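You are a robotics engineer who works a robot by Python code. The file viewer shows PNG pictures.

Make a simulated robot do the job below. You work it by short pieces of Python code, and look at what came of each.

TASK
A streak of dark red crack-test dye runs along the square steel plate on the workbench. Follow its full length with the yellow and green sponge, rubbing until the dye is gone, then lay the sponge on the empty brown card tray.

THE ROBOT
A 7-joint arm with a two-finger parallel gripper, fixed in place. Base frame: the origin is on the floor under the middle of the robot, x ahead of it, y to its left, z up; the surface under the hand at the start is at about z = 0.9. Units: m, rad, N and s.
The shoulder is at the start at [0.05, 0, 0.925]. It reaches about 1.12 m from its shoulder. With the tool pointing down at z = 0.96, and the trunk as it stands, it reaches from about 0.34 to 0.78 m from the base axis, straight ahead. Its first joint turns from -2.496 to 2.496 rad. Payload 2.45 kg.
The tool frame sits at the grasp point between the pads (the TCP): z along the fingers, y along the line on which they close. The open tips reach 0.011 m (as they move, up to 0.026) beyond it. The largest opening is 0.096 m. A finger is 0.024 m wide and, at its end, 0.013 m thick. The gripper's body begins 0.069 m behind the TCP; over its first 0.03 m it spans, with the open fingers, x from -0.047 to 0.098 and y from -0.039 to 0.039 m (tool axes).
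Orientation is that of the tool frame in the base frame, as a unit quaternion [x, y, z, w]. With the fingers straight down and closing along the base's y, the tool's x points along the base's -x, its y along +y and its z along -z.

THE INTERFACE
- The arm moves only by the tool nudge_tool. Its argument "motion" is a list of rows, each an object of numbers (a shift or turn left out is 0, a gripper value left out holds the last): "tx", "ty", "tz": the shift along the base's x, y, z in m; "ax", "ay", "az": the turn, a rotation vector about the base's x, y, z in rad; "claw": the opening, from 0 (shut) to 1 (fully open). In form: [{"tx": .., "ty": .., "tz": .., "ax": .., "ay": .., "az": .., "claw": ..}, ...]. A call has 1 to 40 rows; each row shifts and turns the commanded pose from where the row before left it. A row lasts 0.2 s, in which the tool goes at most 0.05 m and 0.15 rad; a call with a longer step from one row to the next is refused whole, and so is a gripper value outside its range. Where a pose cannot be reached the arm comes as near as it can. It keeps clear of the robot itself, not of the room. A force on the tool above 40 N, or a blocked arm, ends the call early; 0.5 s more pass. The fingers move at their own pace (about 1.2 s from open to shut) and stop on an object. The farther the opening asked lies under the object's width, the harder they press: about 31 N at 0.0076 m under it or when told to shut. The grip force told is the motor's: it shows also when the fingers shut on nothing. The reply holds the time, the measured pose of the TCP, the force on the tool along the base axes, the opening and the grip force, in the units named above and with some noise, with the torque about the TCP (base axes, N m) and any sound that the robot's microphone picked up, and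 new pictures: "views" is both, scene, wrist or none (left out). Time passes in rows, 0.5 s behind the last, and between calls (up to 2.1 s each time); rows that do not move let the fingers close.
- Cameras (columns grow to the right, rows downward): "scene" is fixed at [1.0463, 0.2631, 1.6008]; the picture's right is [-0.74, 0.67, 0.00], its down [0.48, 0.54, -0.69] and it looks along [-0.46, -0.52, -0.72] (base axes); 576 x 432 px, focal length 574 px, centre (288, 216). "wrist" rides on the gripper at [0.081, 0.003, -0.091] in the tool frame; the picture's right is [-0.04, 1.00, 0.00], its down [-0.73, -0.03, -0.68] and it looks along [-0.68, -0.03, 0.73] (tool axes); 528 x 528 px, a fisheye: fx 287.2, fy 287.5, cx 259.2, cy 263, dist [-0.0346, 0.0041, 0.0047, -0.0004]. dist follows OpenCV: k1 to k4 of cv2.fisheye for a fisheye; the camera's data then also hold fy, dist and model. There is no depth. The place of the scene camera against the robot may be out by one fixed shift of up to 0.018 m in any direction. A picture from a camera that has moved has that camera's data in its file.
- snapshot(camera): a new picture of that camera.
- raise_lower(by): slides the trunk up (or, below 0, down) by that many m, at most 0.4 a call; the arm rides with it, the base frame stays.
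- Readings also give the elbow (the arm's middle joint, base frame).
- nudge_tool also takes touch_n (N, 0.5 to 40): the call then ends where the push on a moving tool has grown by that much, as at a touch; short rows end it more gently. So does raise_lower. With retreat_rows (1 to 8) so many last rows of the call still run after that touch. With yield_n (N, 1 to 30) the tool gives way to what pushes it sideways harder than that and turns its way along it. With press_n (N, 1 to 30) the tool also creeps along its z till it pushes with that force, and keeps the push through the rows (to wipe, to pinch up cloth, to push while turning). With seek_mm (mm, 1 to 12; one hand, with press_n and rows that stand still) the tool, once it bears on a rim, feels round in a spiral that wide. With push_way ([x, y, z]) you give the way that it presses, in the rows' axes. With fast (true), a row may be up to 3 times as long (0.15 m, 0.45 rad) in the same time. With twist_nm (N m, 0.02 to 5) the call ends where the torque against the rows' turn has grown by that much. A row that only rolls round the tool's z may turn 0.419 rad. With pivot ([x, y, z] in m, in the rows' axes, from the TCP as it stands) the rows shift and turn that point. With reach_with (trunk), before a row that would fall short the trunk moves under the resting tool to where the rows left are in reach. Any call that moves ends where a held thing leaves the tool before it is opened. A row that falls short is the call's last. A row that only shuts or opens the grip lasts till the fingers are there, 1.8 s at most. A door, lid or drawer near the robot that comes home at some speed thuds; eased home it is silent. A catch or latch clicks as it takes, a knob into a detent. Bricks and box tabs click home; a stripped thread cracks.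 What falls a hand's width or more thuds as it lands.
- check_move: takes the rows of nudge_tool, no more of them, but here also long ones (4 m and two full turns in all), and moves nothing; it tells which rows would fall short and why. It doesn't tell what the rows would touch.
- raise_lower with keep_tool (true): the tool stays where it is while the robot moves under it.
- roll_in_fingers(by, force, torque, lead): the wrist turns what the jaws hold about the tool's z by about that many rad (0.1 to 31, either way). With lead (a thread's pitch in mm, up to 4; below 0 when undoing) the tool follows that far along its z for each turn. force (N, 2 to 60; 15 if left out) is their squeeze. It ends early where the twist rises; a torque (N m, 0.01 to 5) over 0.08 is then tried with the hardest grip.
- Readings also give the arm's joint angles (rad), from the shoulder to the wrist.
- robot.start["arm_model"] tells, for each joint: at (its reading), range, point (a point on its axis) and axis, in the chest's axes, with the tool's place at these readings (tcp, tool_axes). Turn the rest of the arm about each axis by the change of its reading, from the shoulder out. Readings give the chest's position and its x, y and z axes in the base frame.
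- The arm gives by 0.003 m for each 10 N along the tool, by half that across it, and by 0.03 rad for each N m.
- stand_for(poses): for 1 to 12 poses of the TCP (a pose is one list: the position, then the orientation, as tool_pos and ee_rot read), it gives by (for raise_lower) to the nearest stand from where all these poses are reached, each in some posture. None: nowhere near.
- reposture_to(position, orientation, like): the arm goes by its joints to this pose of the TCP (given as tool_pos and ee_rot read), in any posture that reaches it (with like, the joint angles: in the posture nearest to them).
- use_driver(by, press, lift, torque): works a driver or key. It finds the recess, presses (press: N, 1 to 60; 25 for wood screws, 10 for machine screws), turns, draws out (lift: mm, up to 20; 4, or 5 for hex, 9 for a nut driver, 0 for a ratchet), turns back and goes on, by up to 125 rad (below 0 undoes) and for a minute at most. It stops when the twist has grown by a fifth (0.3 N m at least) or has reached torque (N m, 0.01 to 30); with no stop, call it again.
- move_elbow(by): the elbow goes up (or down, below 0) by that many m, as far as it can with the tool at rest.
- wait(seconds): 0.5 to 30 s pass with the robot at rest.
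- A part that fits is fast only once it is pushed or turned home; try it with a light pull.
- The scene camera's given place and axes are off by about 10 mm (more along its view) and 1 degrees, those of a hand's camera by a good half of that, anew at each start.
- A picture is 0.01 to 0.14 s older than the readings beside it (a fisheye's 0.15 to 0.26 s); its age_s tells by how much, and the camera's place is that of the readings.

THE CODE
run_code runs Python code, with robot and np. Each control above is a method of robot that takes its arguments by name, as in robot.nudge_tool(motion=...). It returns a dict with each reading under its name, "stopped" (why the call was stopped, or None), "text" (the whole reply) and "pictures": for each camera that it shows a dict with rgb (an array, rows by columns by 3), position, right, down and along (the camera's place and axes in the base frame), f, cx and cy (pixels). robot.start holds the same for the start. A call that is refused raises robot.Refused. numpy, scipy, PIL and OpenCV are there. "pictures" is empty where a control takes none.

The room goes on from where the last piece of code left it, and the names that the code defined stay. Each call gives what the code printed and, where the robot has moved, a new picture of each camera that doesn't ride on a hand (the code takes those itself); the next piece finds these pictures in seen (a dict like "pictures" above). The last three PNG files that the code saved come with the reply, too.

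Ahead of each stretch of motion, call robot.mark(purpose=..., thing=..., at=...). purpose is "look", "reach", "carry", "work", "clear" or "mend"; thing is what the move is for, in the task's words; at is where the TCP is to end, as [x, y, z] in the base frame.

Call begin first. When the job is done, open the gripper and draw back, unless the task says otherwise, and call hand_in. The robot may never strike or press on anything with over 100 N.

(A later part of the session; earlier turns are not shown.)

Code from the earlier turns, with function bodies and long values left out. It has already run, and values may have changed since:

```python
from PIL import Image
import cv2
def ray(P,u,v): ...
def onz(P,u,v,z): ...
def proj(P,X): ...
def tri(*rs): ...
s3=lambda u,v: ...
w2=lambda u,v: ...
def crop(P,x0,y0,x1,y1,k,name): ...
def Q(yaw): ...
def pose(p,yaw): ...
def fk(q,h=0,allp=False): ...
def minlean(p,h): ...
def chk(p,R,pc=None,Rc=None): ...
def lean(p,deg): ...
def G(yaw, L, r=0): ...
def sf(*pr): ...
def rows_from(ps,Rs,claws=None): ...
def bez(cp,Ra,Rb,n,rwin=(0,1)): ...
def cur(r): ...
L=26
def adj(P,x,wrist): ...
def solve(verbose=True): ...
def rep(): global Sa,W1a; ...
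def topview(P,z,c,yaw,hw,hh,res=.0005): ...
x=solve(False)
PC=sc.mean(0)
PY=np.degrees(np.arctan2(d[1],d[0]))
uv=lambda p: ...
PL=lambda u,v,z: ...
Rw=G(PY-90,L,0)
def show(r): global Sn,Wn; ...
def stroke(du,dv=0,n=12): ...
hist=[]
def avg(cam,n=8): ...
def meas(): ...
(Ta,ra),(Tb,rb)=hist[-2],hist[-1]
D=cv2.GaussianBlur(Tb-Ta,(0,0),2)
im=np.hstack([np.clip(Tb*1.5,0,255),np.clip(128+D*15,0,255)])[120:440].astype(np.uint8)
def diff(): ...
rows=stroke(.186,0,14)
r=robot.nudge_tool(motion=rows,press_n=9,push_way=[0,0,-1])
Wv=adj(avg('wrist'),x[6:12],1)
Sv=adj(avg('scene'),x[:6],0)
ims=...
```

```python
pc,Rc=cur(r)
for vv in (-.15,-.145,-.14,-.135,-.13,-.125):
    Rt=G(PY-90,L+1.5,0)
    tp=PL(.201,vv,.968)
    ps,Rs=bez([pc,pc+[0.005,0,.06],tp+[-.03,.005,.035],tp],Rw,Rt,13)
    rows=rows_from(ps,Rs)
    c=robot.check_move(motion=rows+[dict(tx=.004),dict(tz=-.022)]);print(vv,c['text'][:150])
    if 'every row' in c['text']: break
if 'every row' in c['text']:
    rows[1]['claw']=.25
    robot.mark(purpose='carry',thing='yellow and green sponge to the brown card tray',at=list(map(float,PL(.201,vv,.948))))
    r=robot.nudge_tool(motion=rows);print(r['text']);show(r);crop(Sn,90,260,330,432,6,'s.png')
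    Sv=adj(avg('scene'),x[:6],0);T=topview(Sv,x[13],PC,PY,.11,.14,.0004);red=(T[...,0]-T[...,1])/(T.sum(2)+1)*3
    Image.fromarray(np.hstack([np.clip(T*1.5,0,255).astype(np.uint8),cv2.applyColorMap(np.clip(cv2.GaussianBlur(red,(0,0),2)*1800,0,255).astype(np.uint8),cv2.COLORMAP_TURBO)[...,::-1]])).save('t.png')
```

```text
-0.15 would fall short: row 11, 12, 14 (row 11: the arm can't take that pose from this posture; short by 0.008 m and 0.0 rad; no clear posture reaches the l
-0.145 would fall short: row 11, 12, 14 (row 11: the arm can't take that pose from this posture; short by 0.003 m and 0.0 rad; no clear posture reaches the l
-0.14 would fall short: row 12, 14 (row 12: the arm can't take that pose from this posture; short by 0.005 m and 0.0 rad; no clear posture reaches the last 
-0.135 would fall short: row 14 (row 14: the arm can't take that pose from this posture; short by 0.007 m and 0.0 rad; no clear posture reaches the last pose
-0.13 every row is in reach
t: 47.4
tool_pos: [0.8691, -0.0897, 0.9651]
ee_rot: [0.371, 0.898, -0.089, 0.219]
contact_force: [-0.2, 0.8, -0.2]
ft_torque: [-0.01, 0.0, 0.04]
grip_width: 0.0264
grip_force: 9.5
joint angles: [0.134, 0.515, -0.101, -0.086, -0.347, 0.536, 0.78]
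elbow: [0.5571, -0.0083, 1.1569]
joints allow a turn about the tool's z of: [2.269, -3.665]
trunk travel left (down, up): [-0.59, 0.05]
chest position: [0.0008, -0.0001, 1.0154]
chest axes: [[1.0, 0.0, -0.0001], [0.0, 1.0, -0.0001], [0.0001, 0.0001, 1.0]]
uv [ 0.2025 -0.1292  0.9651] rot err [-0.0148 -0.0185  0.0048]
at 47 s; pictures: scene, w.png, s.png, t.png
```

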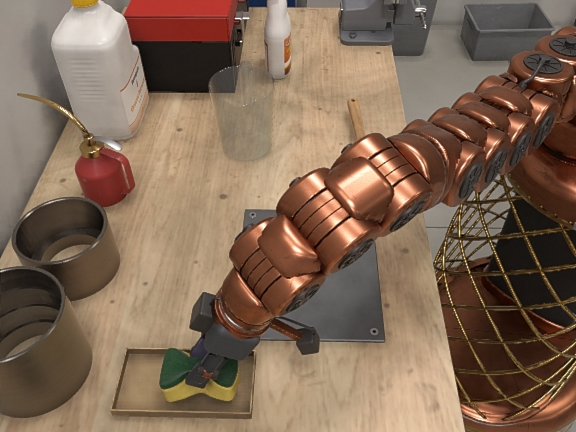

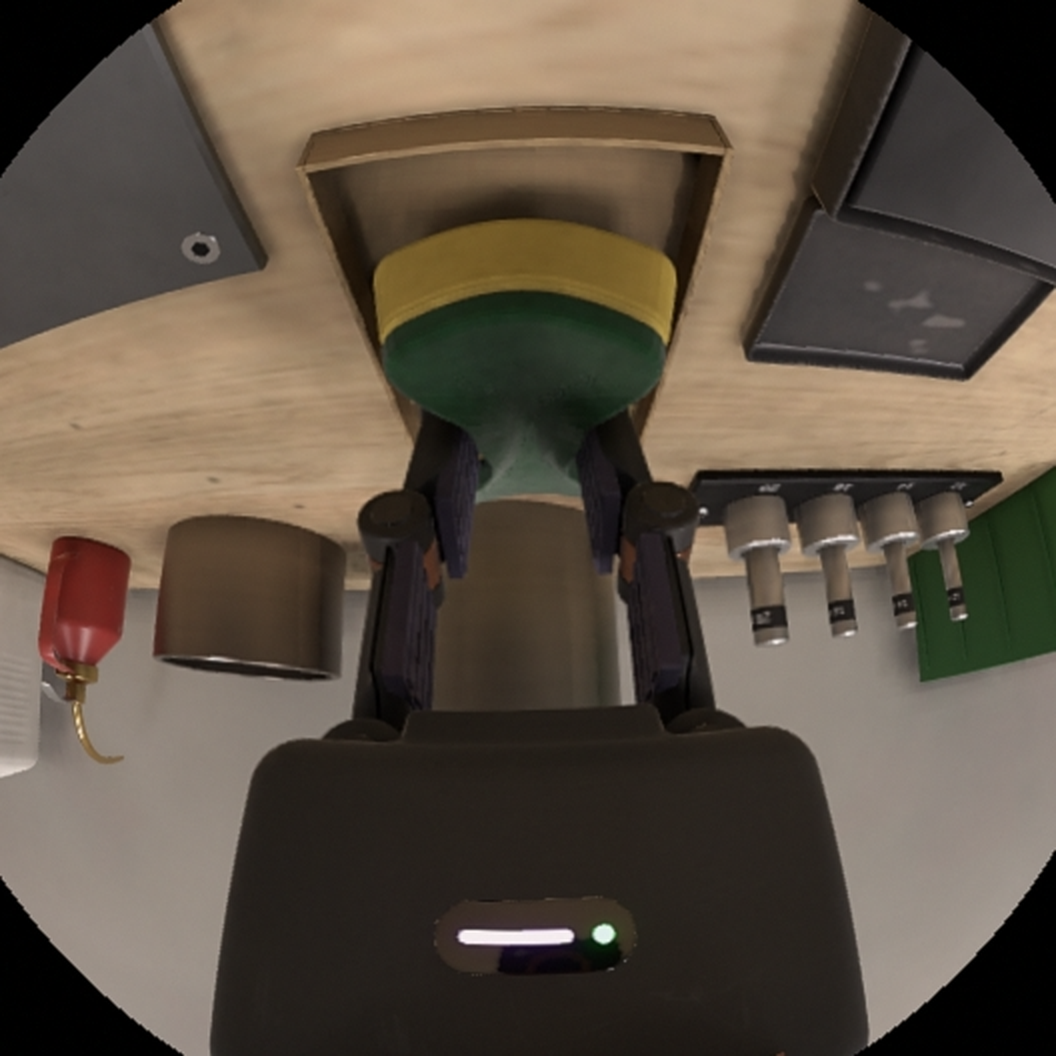

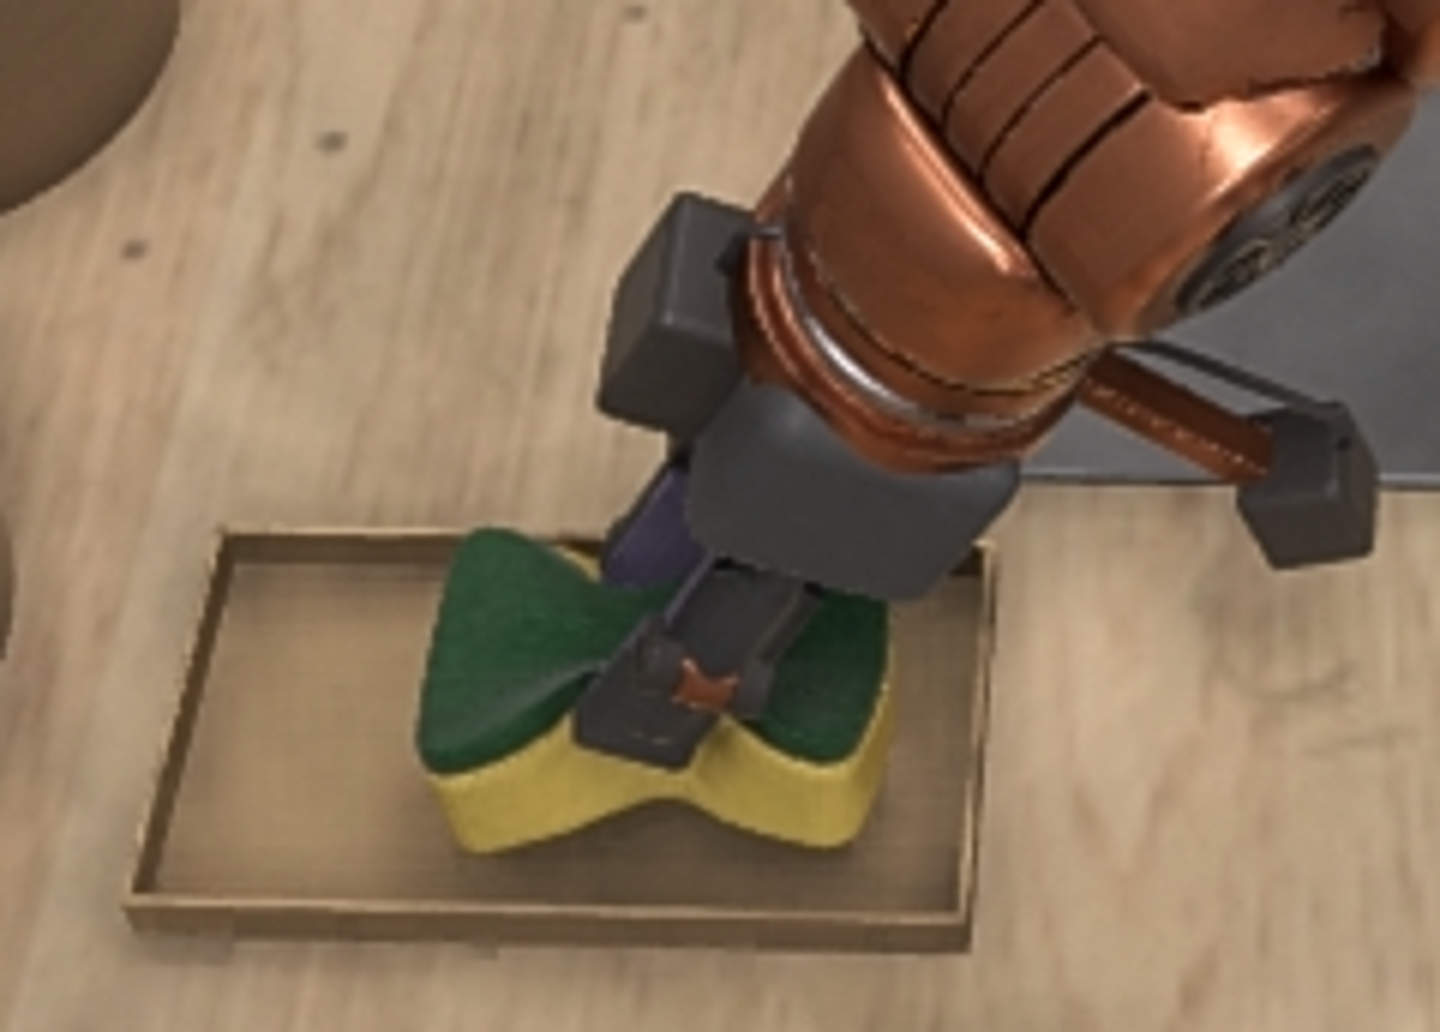

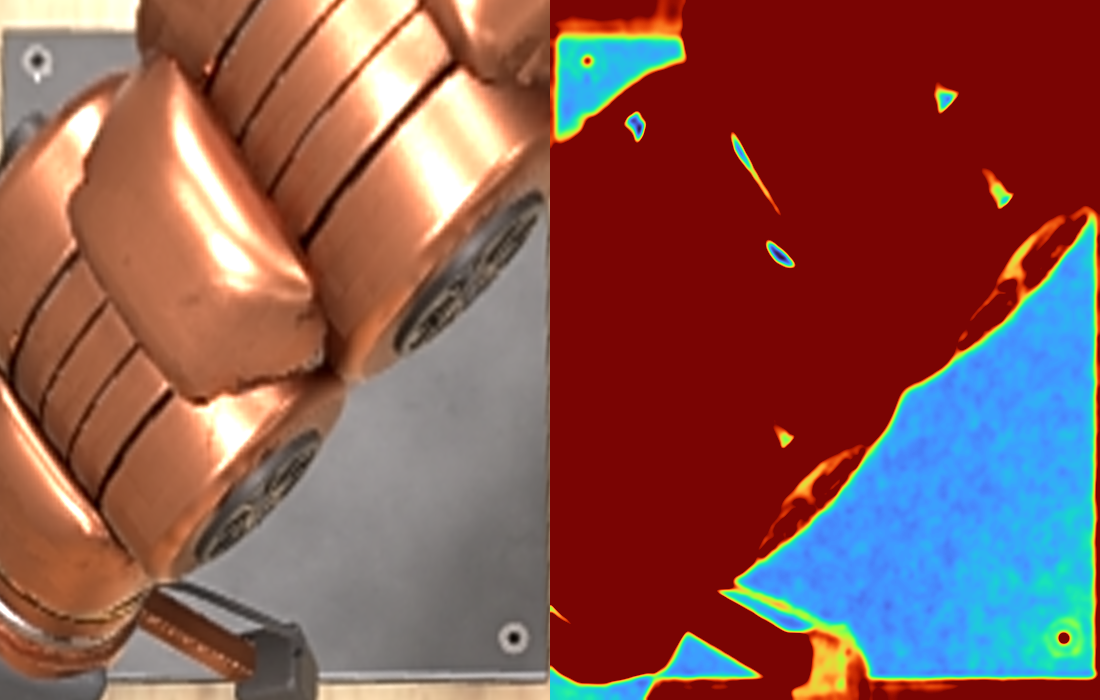

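```python
robot.mark(purpose='carry',thing='yellow and green sponge to the brown card tray',at=list(map(float,PL(.201,-.13,.9475))))
r=robot.nudge_tool(motion=[dict(tz=-.004,tx=-.0003,ty=-.0003),dict(tz=-.006,tx=-.0003,ty=-.0003),dict(tz=-.005),dict(tz=-.0025)]);print(r['text'])
if r['stopped'] is None and r['contact_force'][2]<8:
    pc,Rc=cur(r);end=np.array([.72,-.14,1.10])
    robot.mark(purpose='clear',thing='yellow and green sponge',at=list(map(float,end)))
    r=robot.nudge_tool(motion=[dict(claw=.88)]);print(r['text'])
    ps,Rs=bez([pc,pc+[-.03,.025,.085],end+[.06,.03,-.01],end],Rt,Rt,12)
    rows=rows_from(ps,Rs);c=robot.check_move(motion=rows);print(c['text'])
    if 'every row' in c['text'] and r['grip_width']>.078:
        r=robot.nudge_tool(motion=rows);print(r['text'])
show(r);crop(Sn,90,185,410,432,5,'s.png')
Sv=adj(avg('scene'),x[:6],0);T=topview(Sv,x[13],PC,PY,.11,.14,.0004);red=(T[...,0]-T[...,1])/(T.sum(2)+1)*3
Image.fromarray(np.hstack([np.clip(T*1.5,0,255).astype(np.uint8),cv2.applyColorMap(np.clip(cv2.GaussianBlur(red,(0,0),2)*1800,0,255).astype(np.uint8),cv2.COLORMAP_TURBO)[...,::-1]])).save('t.png')
```

```text
t: 48.6
tool_pos: [0.8683, -0.0886, 0.9487]
ee_rot: [0.371, 0.898, -0.089, 0.219]
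contact_force: [-0.1, 0.4, 3.7]
ft_torque: [-0.02, -0.05, -0.03]
grip_width: 0.0269
grip_force: 9.8
joint angles: [0.103, 0.482, -0.077, -0.014, -0.332, 0.475, 0.831]
elbow: [0.553, -0.0034, 1.1785]
joints allow a turn about the tool's z of: [2.269, -3.84]
trunk travel left (down, up): [-0.59, 0.05]
chest position: [0.0007, -0.0001, 1.0155]
chest axes: [[1.0, 0.0, 0.0], [0.0, 1.0, -0.0001], [0.0, 0.0001, 1.0]]
t: 49.8
tool_pos: [0.8671, -0.0883, 0.9469]
ee_rot: [0.373, 0.897, -0.091, 0.219]
contact_force: [0.0, -0.2, -0.1]
mean force: [0.27, -0.03, 0.72]
ft_torque: [0.05, 0.01, 0.0]
grip_width: 0.0842
grip_force: 0.1
joint angles: [0.101, 0.482, -0.077, -0.016, -0.335, 0.476, 0.834]
elbow: [0.5533, -0.0031, 1.1756]
joints allow a turn about the tool's z of: [2.269, -3.84]
trunk travel left (down, up): [-0.59, 0.05]
chest position: [0.0008, -0.0001, 1.0154]
chest axes: [[1.0, 0.0, -0.0001], [0.0, 1.0, -0.0001], [0.0001, 0.0001, 1.0]]
every row is in reach
t: 52.6
tool_pos: [0.7209, -0.141, 1.0992]
ee_rot: [0.374, 0.897, -0.091, 0.22]
contact_force: [-0.4, -0.3, -0.3]
ft_torque: [0.01, -0.02, -0.01]
grip_width: 0.0842
grip_force: 0.1
joint angles: [0.133, 0.227, -0.038, 0.255, -0.279, 0.363, 0.799]
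elbow: [0.4143, -0.0279, 1.385]
joints allow a turn about the tool's z of: [2.269, -3.84]
trunk travel left (down, up): [-0.59, 0.05]
chest position: [0.0008, -0.0001, 1.0154]
chest axes: [[1.0, 0.0, -0.0001], [0.0, 1.0, -0.0001], [0.0001, 0.0001, 1.0]]
uv [ 0.0613 -0.0611  1.0992] rot err [-0.018  -0.0197 -0.002 ]
at 53 s; pictures: scene, w.png, s.png, t.png
```

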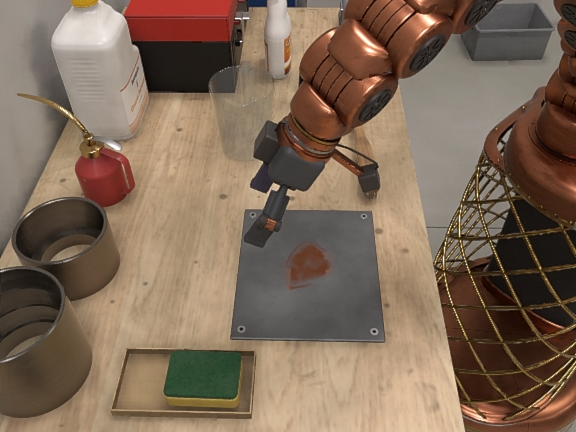

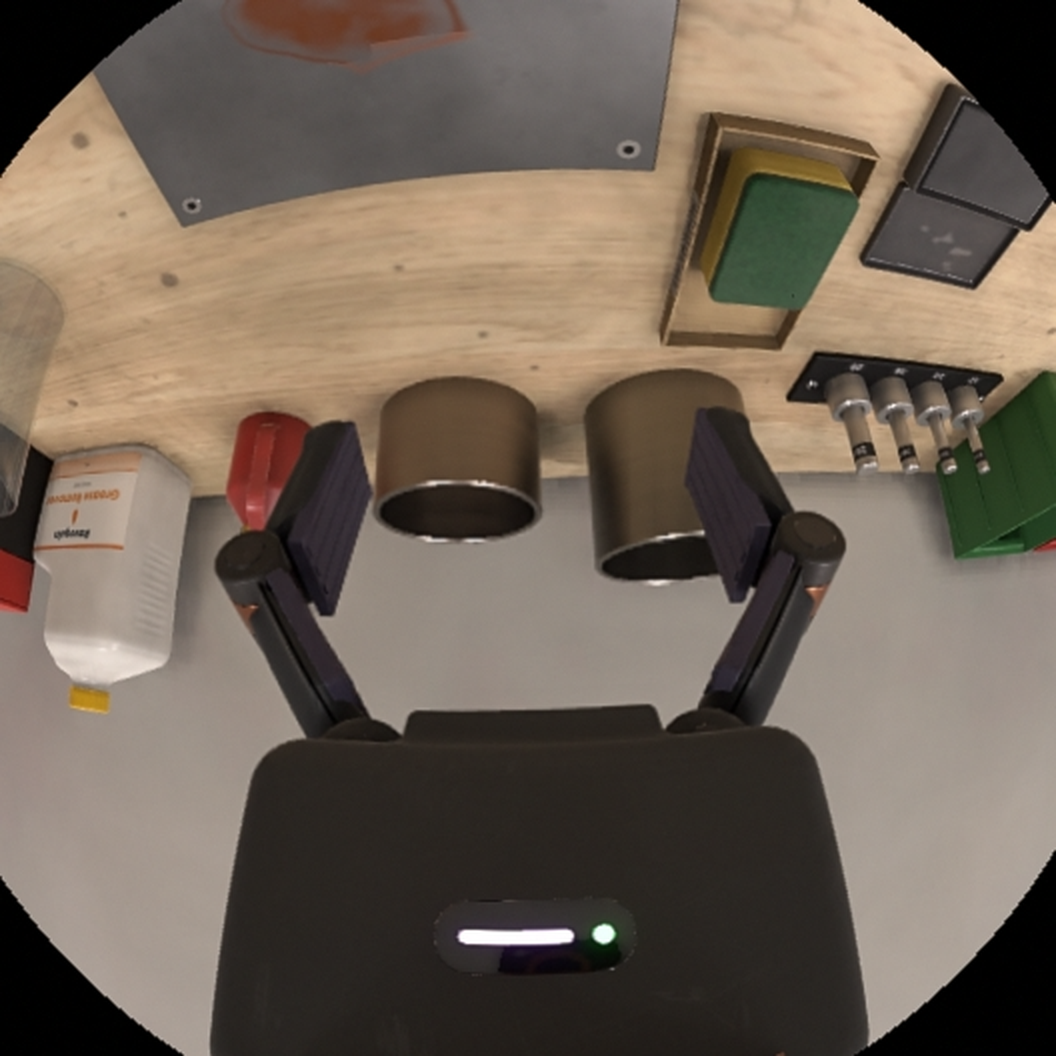

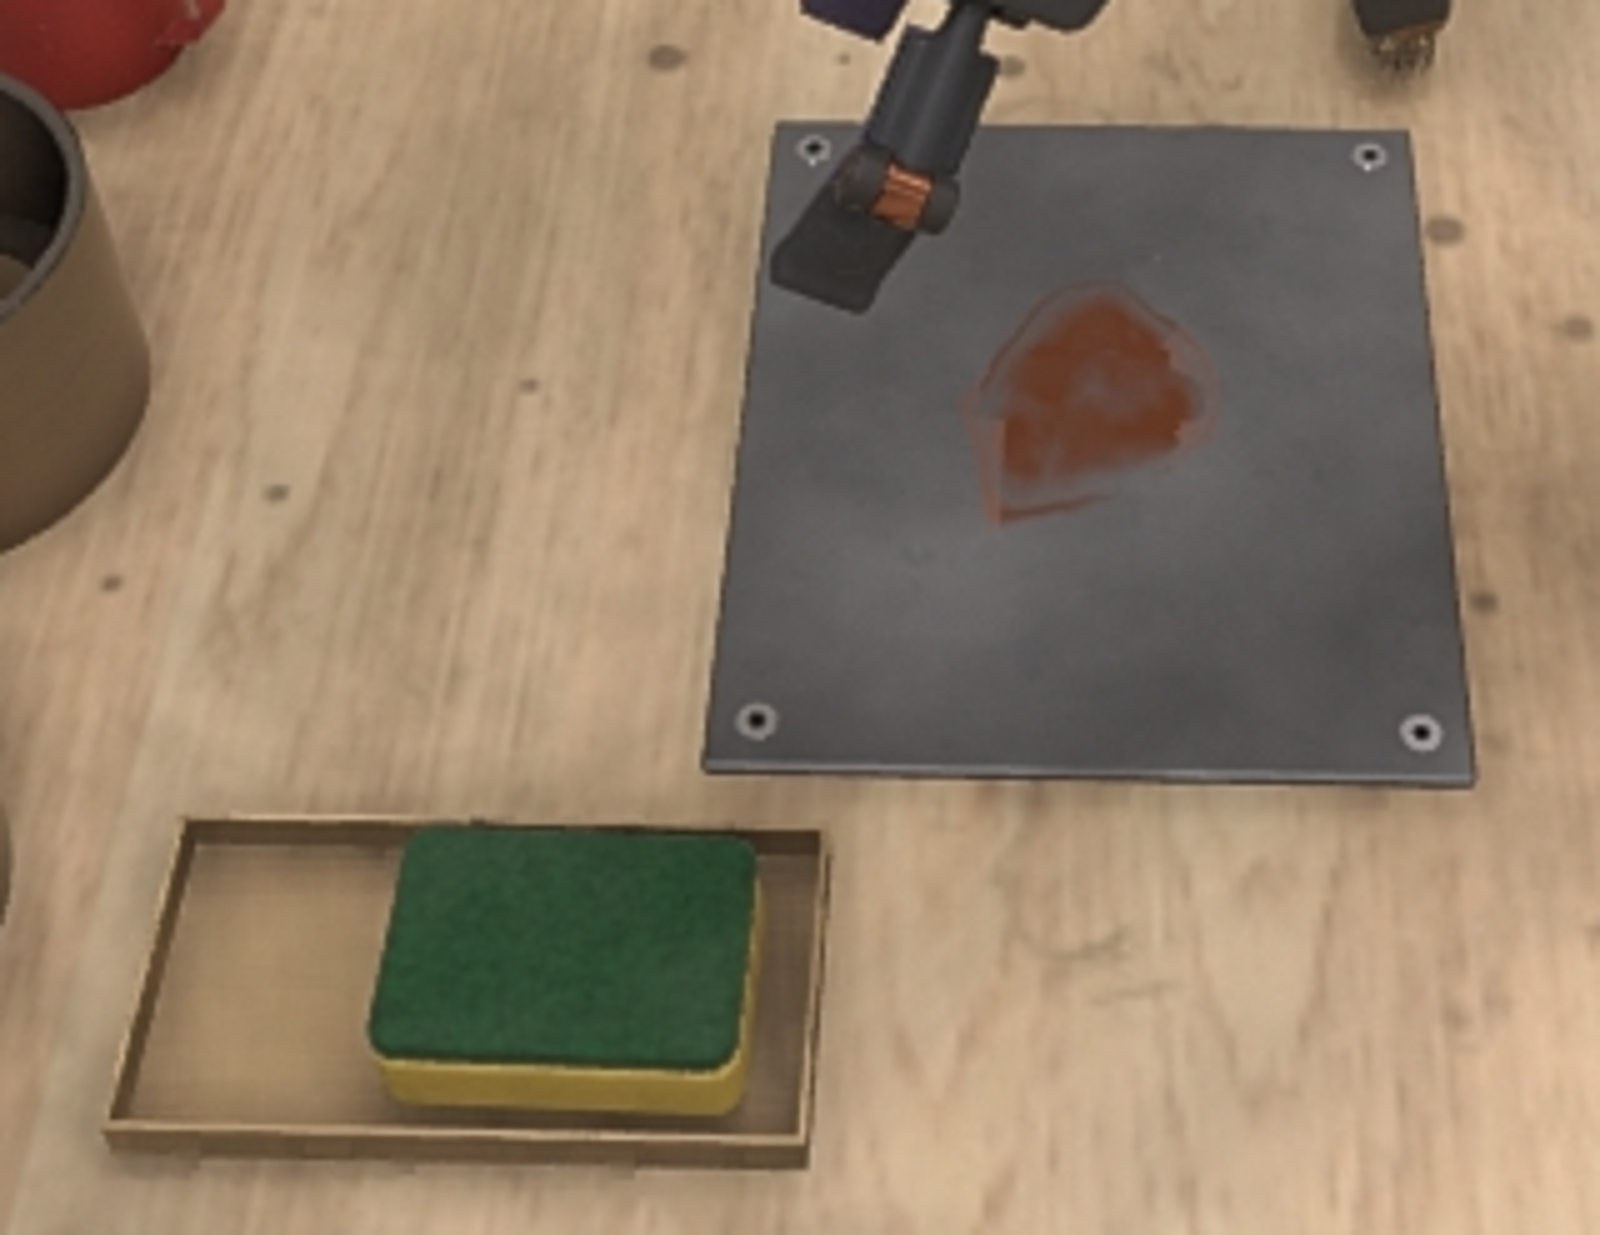

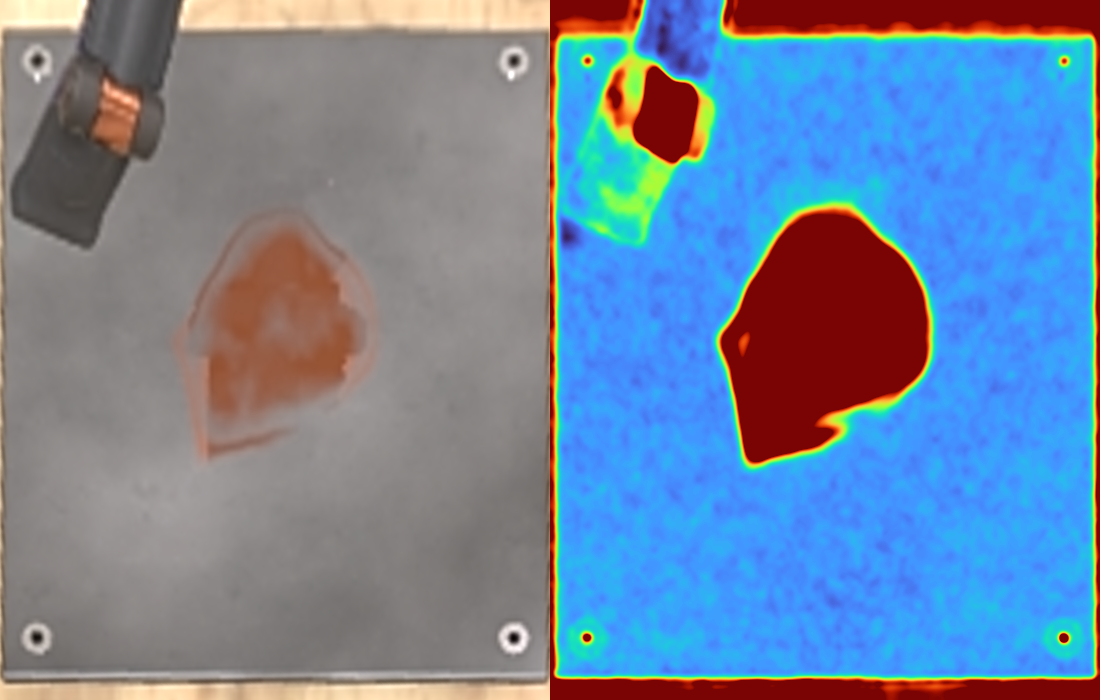

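Request:
hand_in()

```text
Handed in.
```

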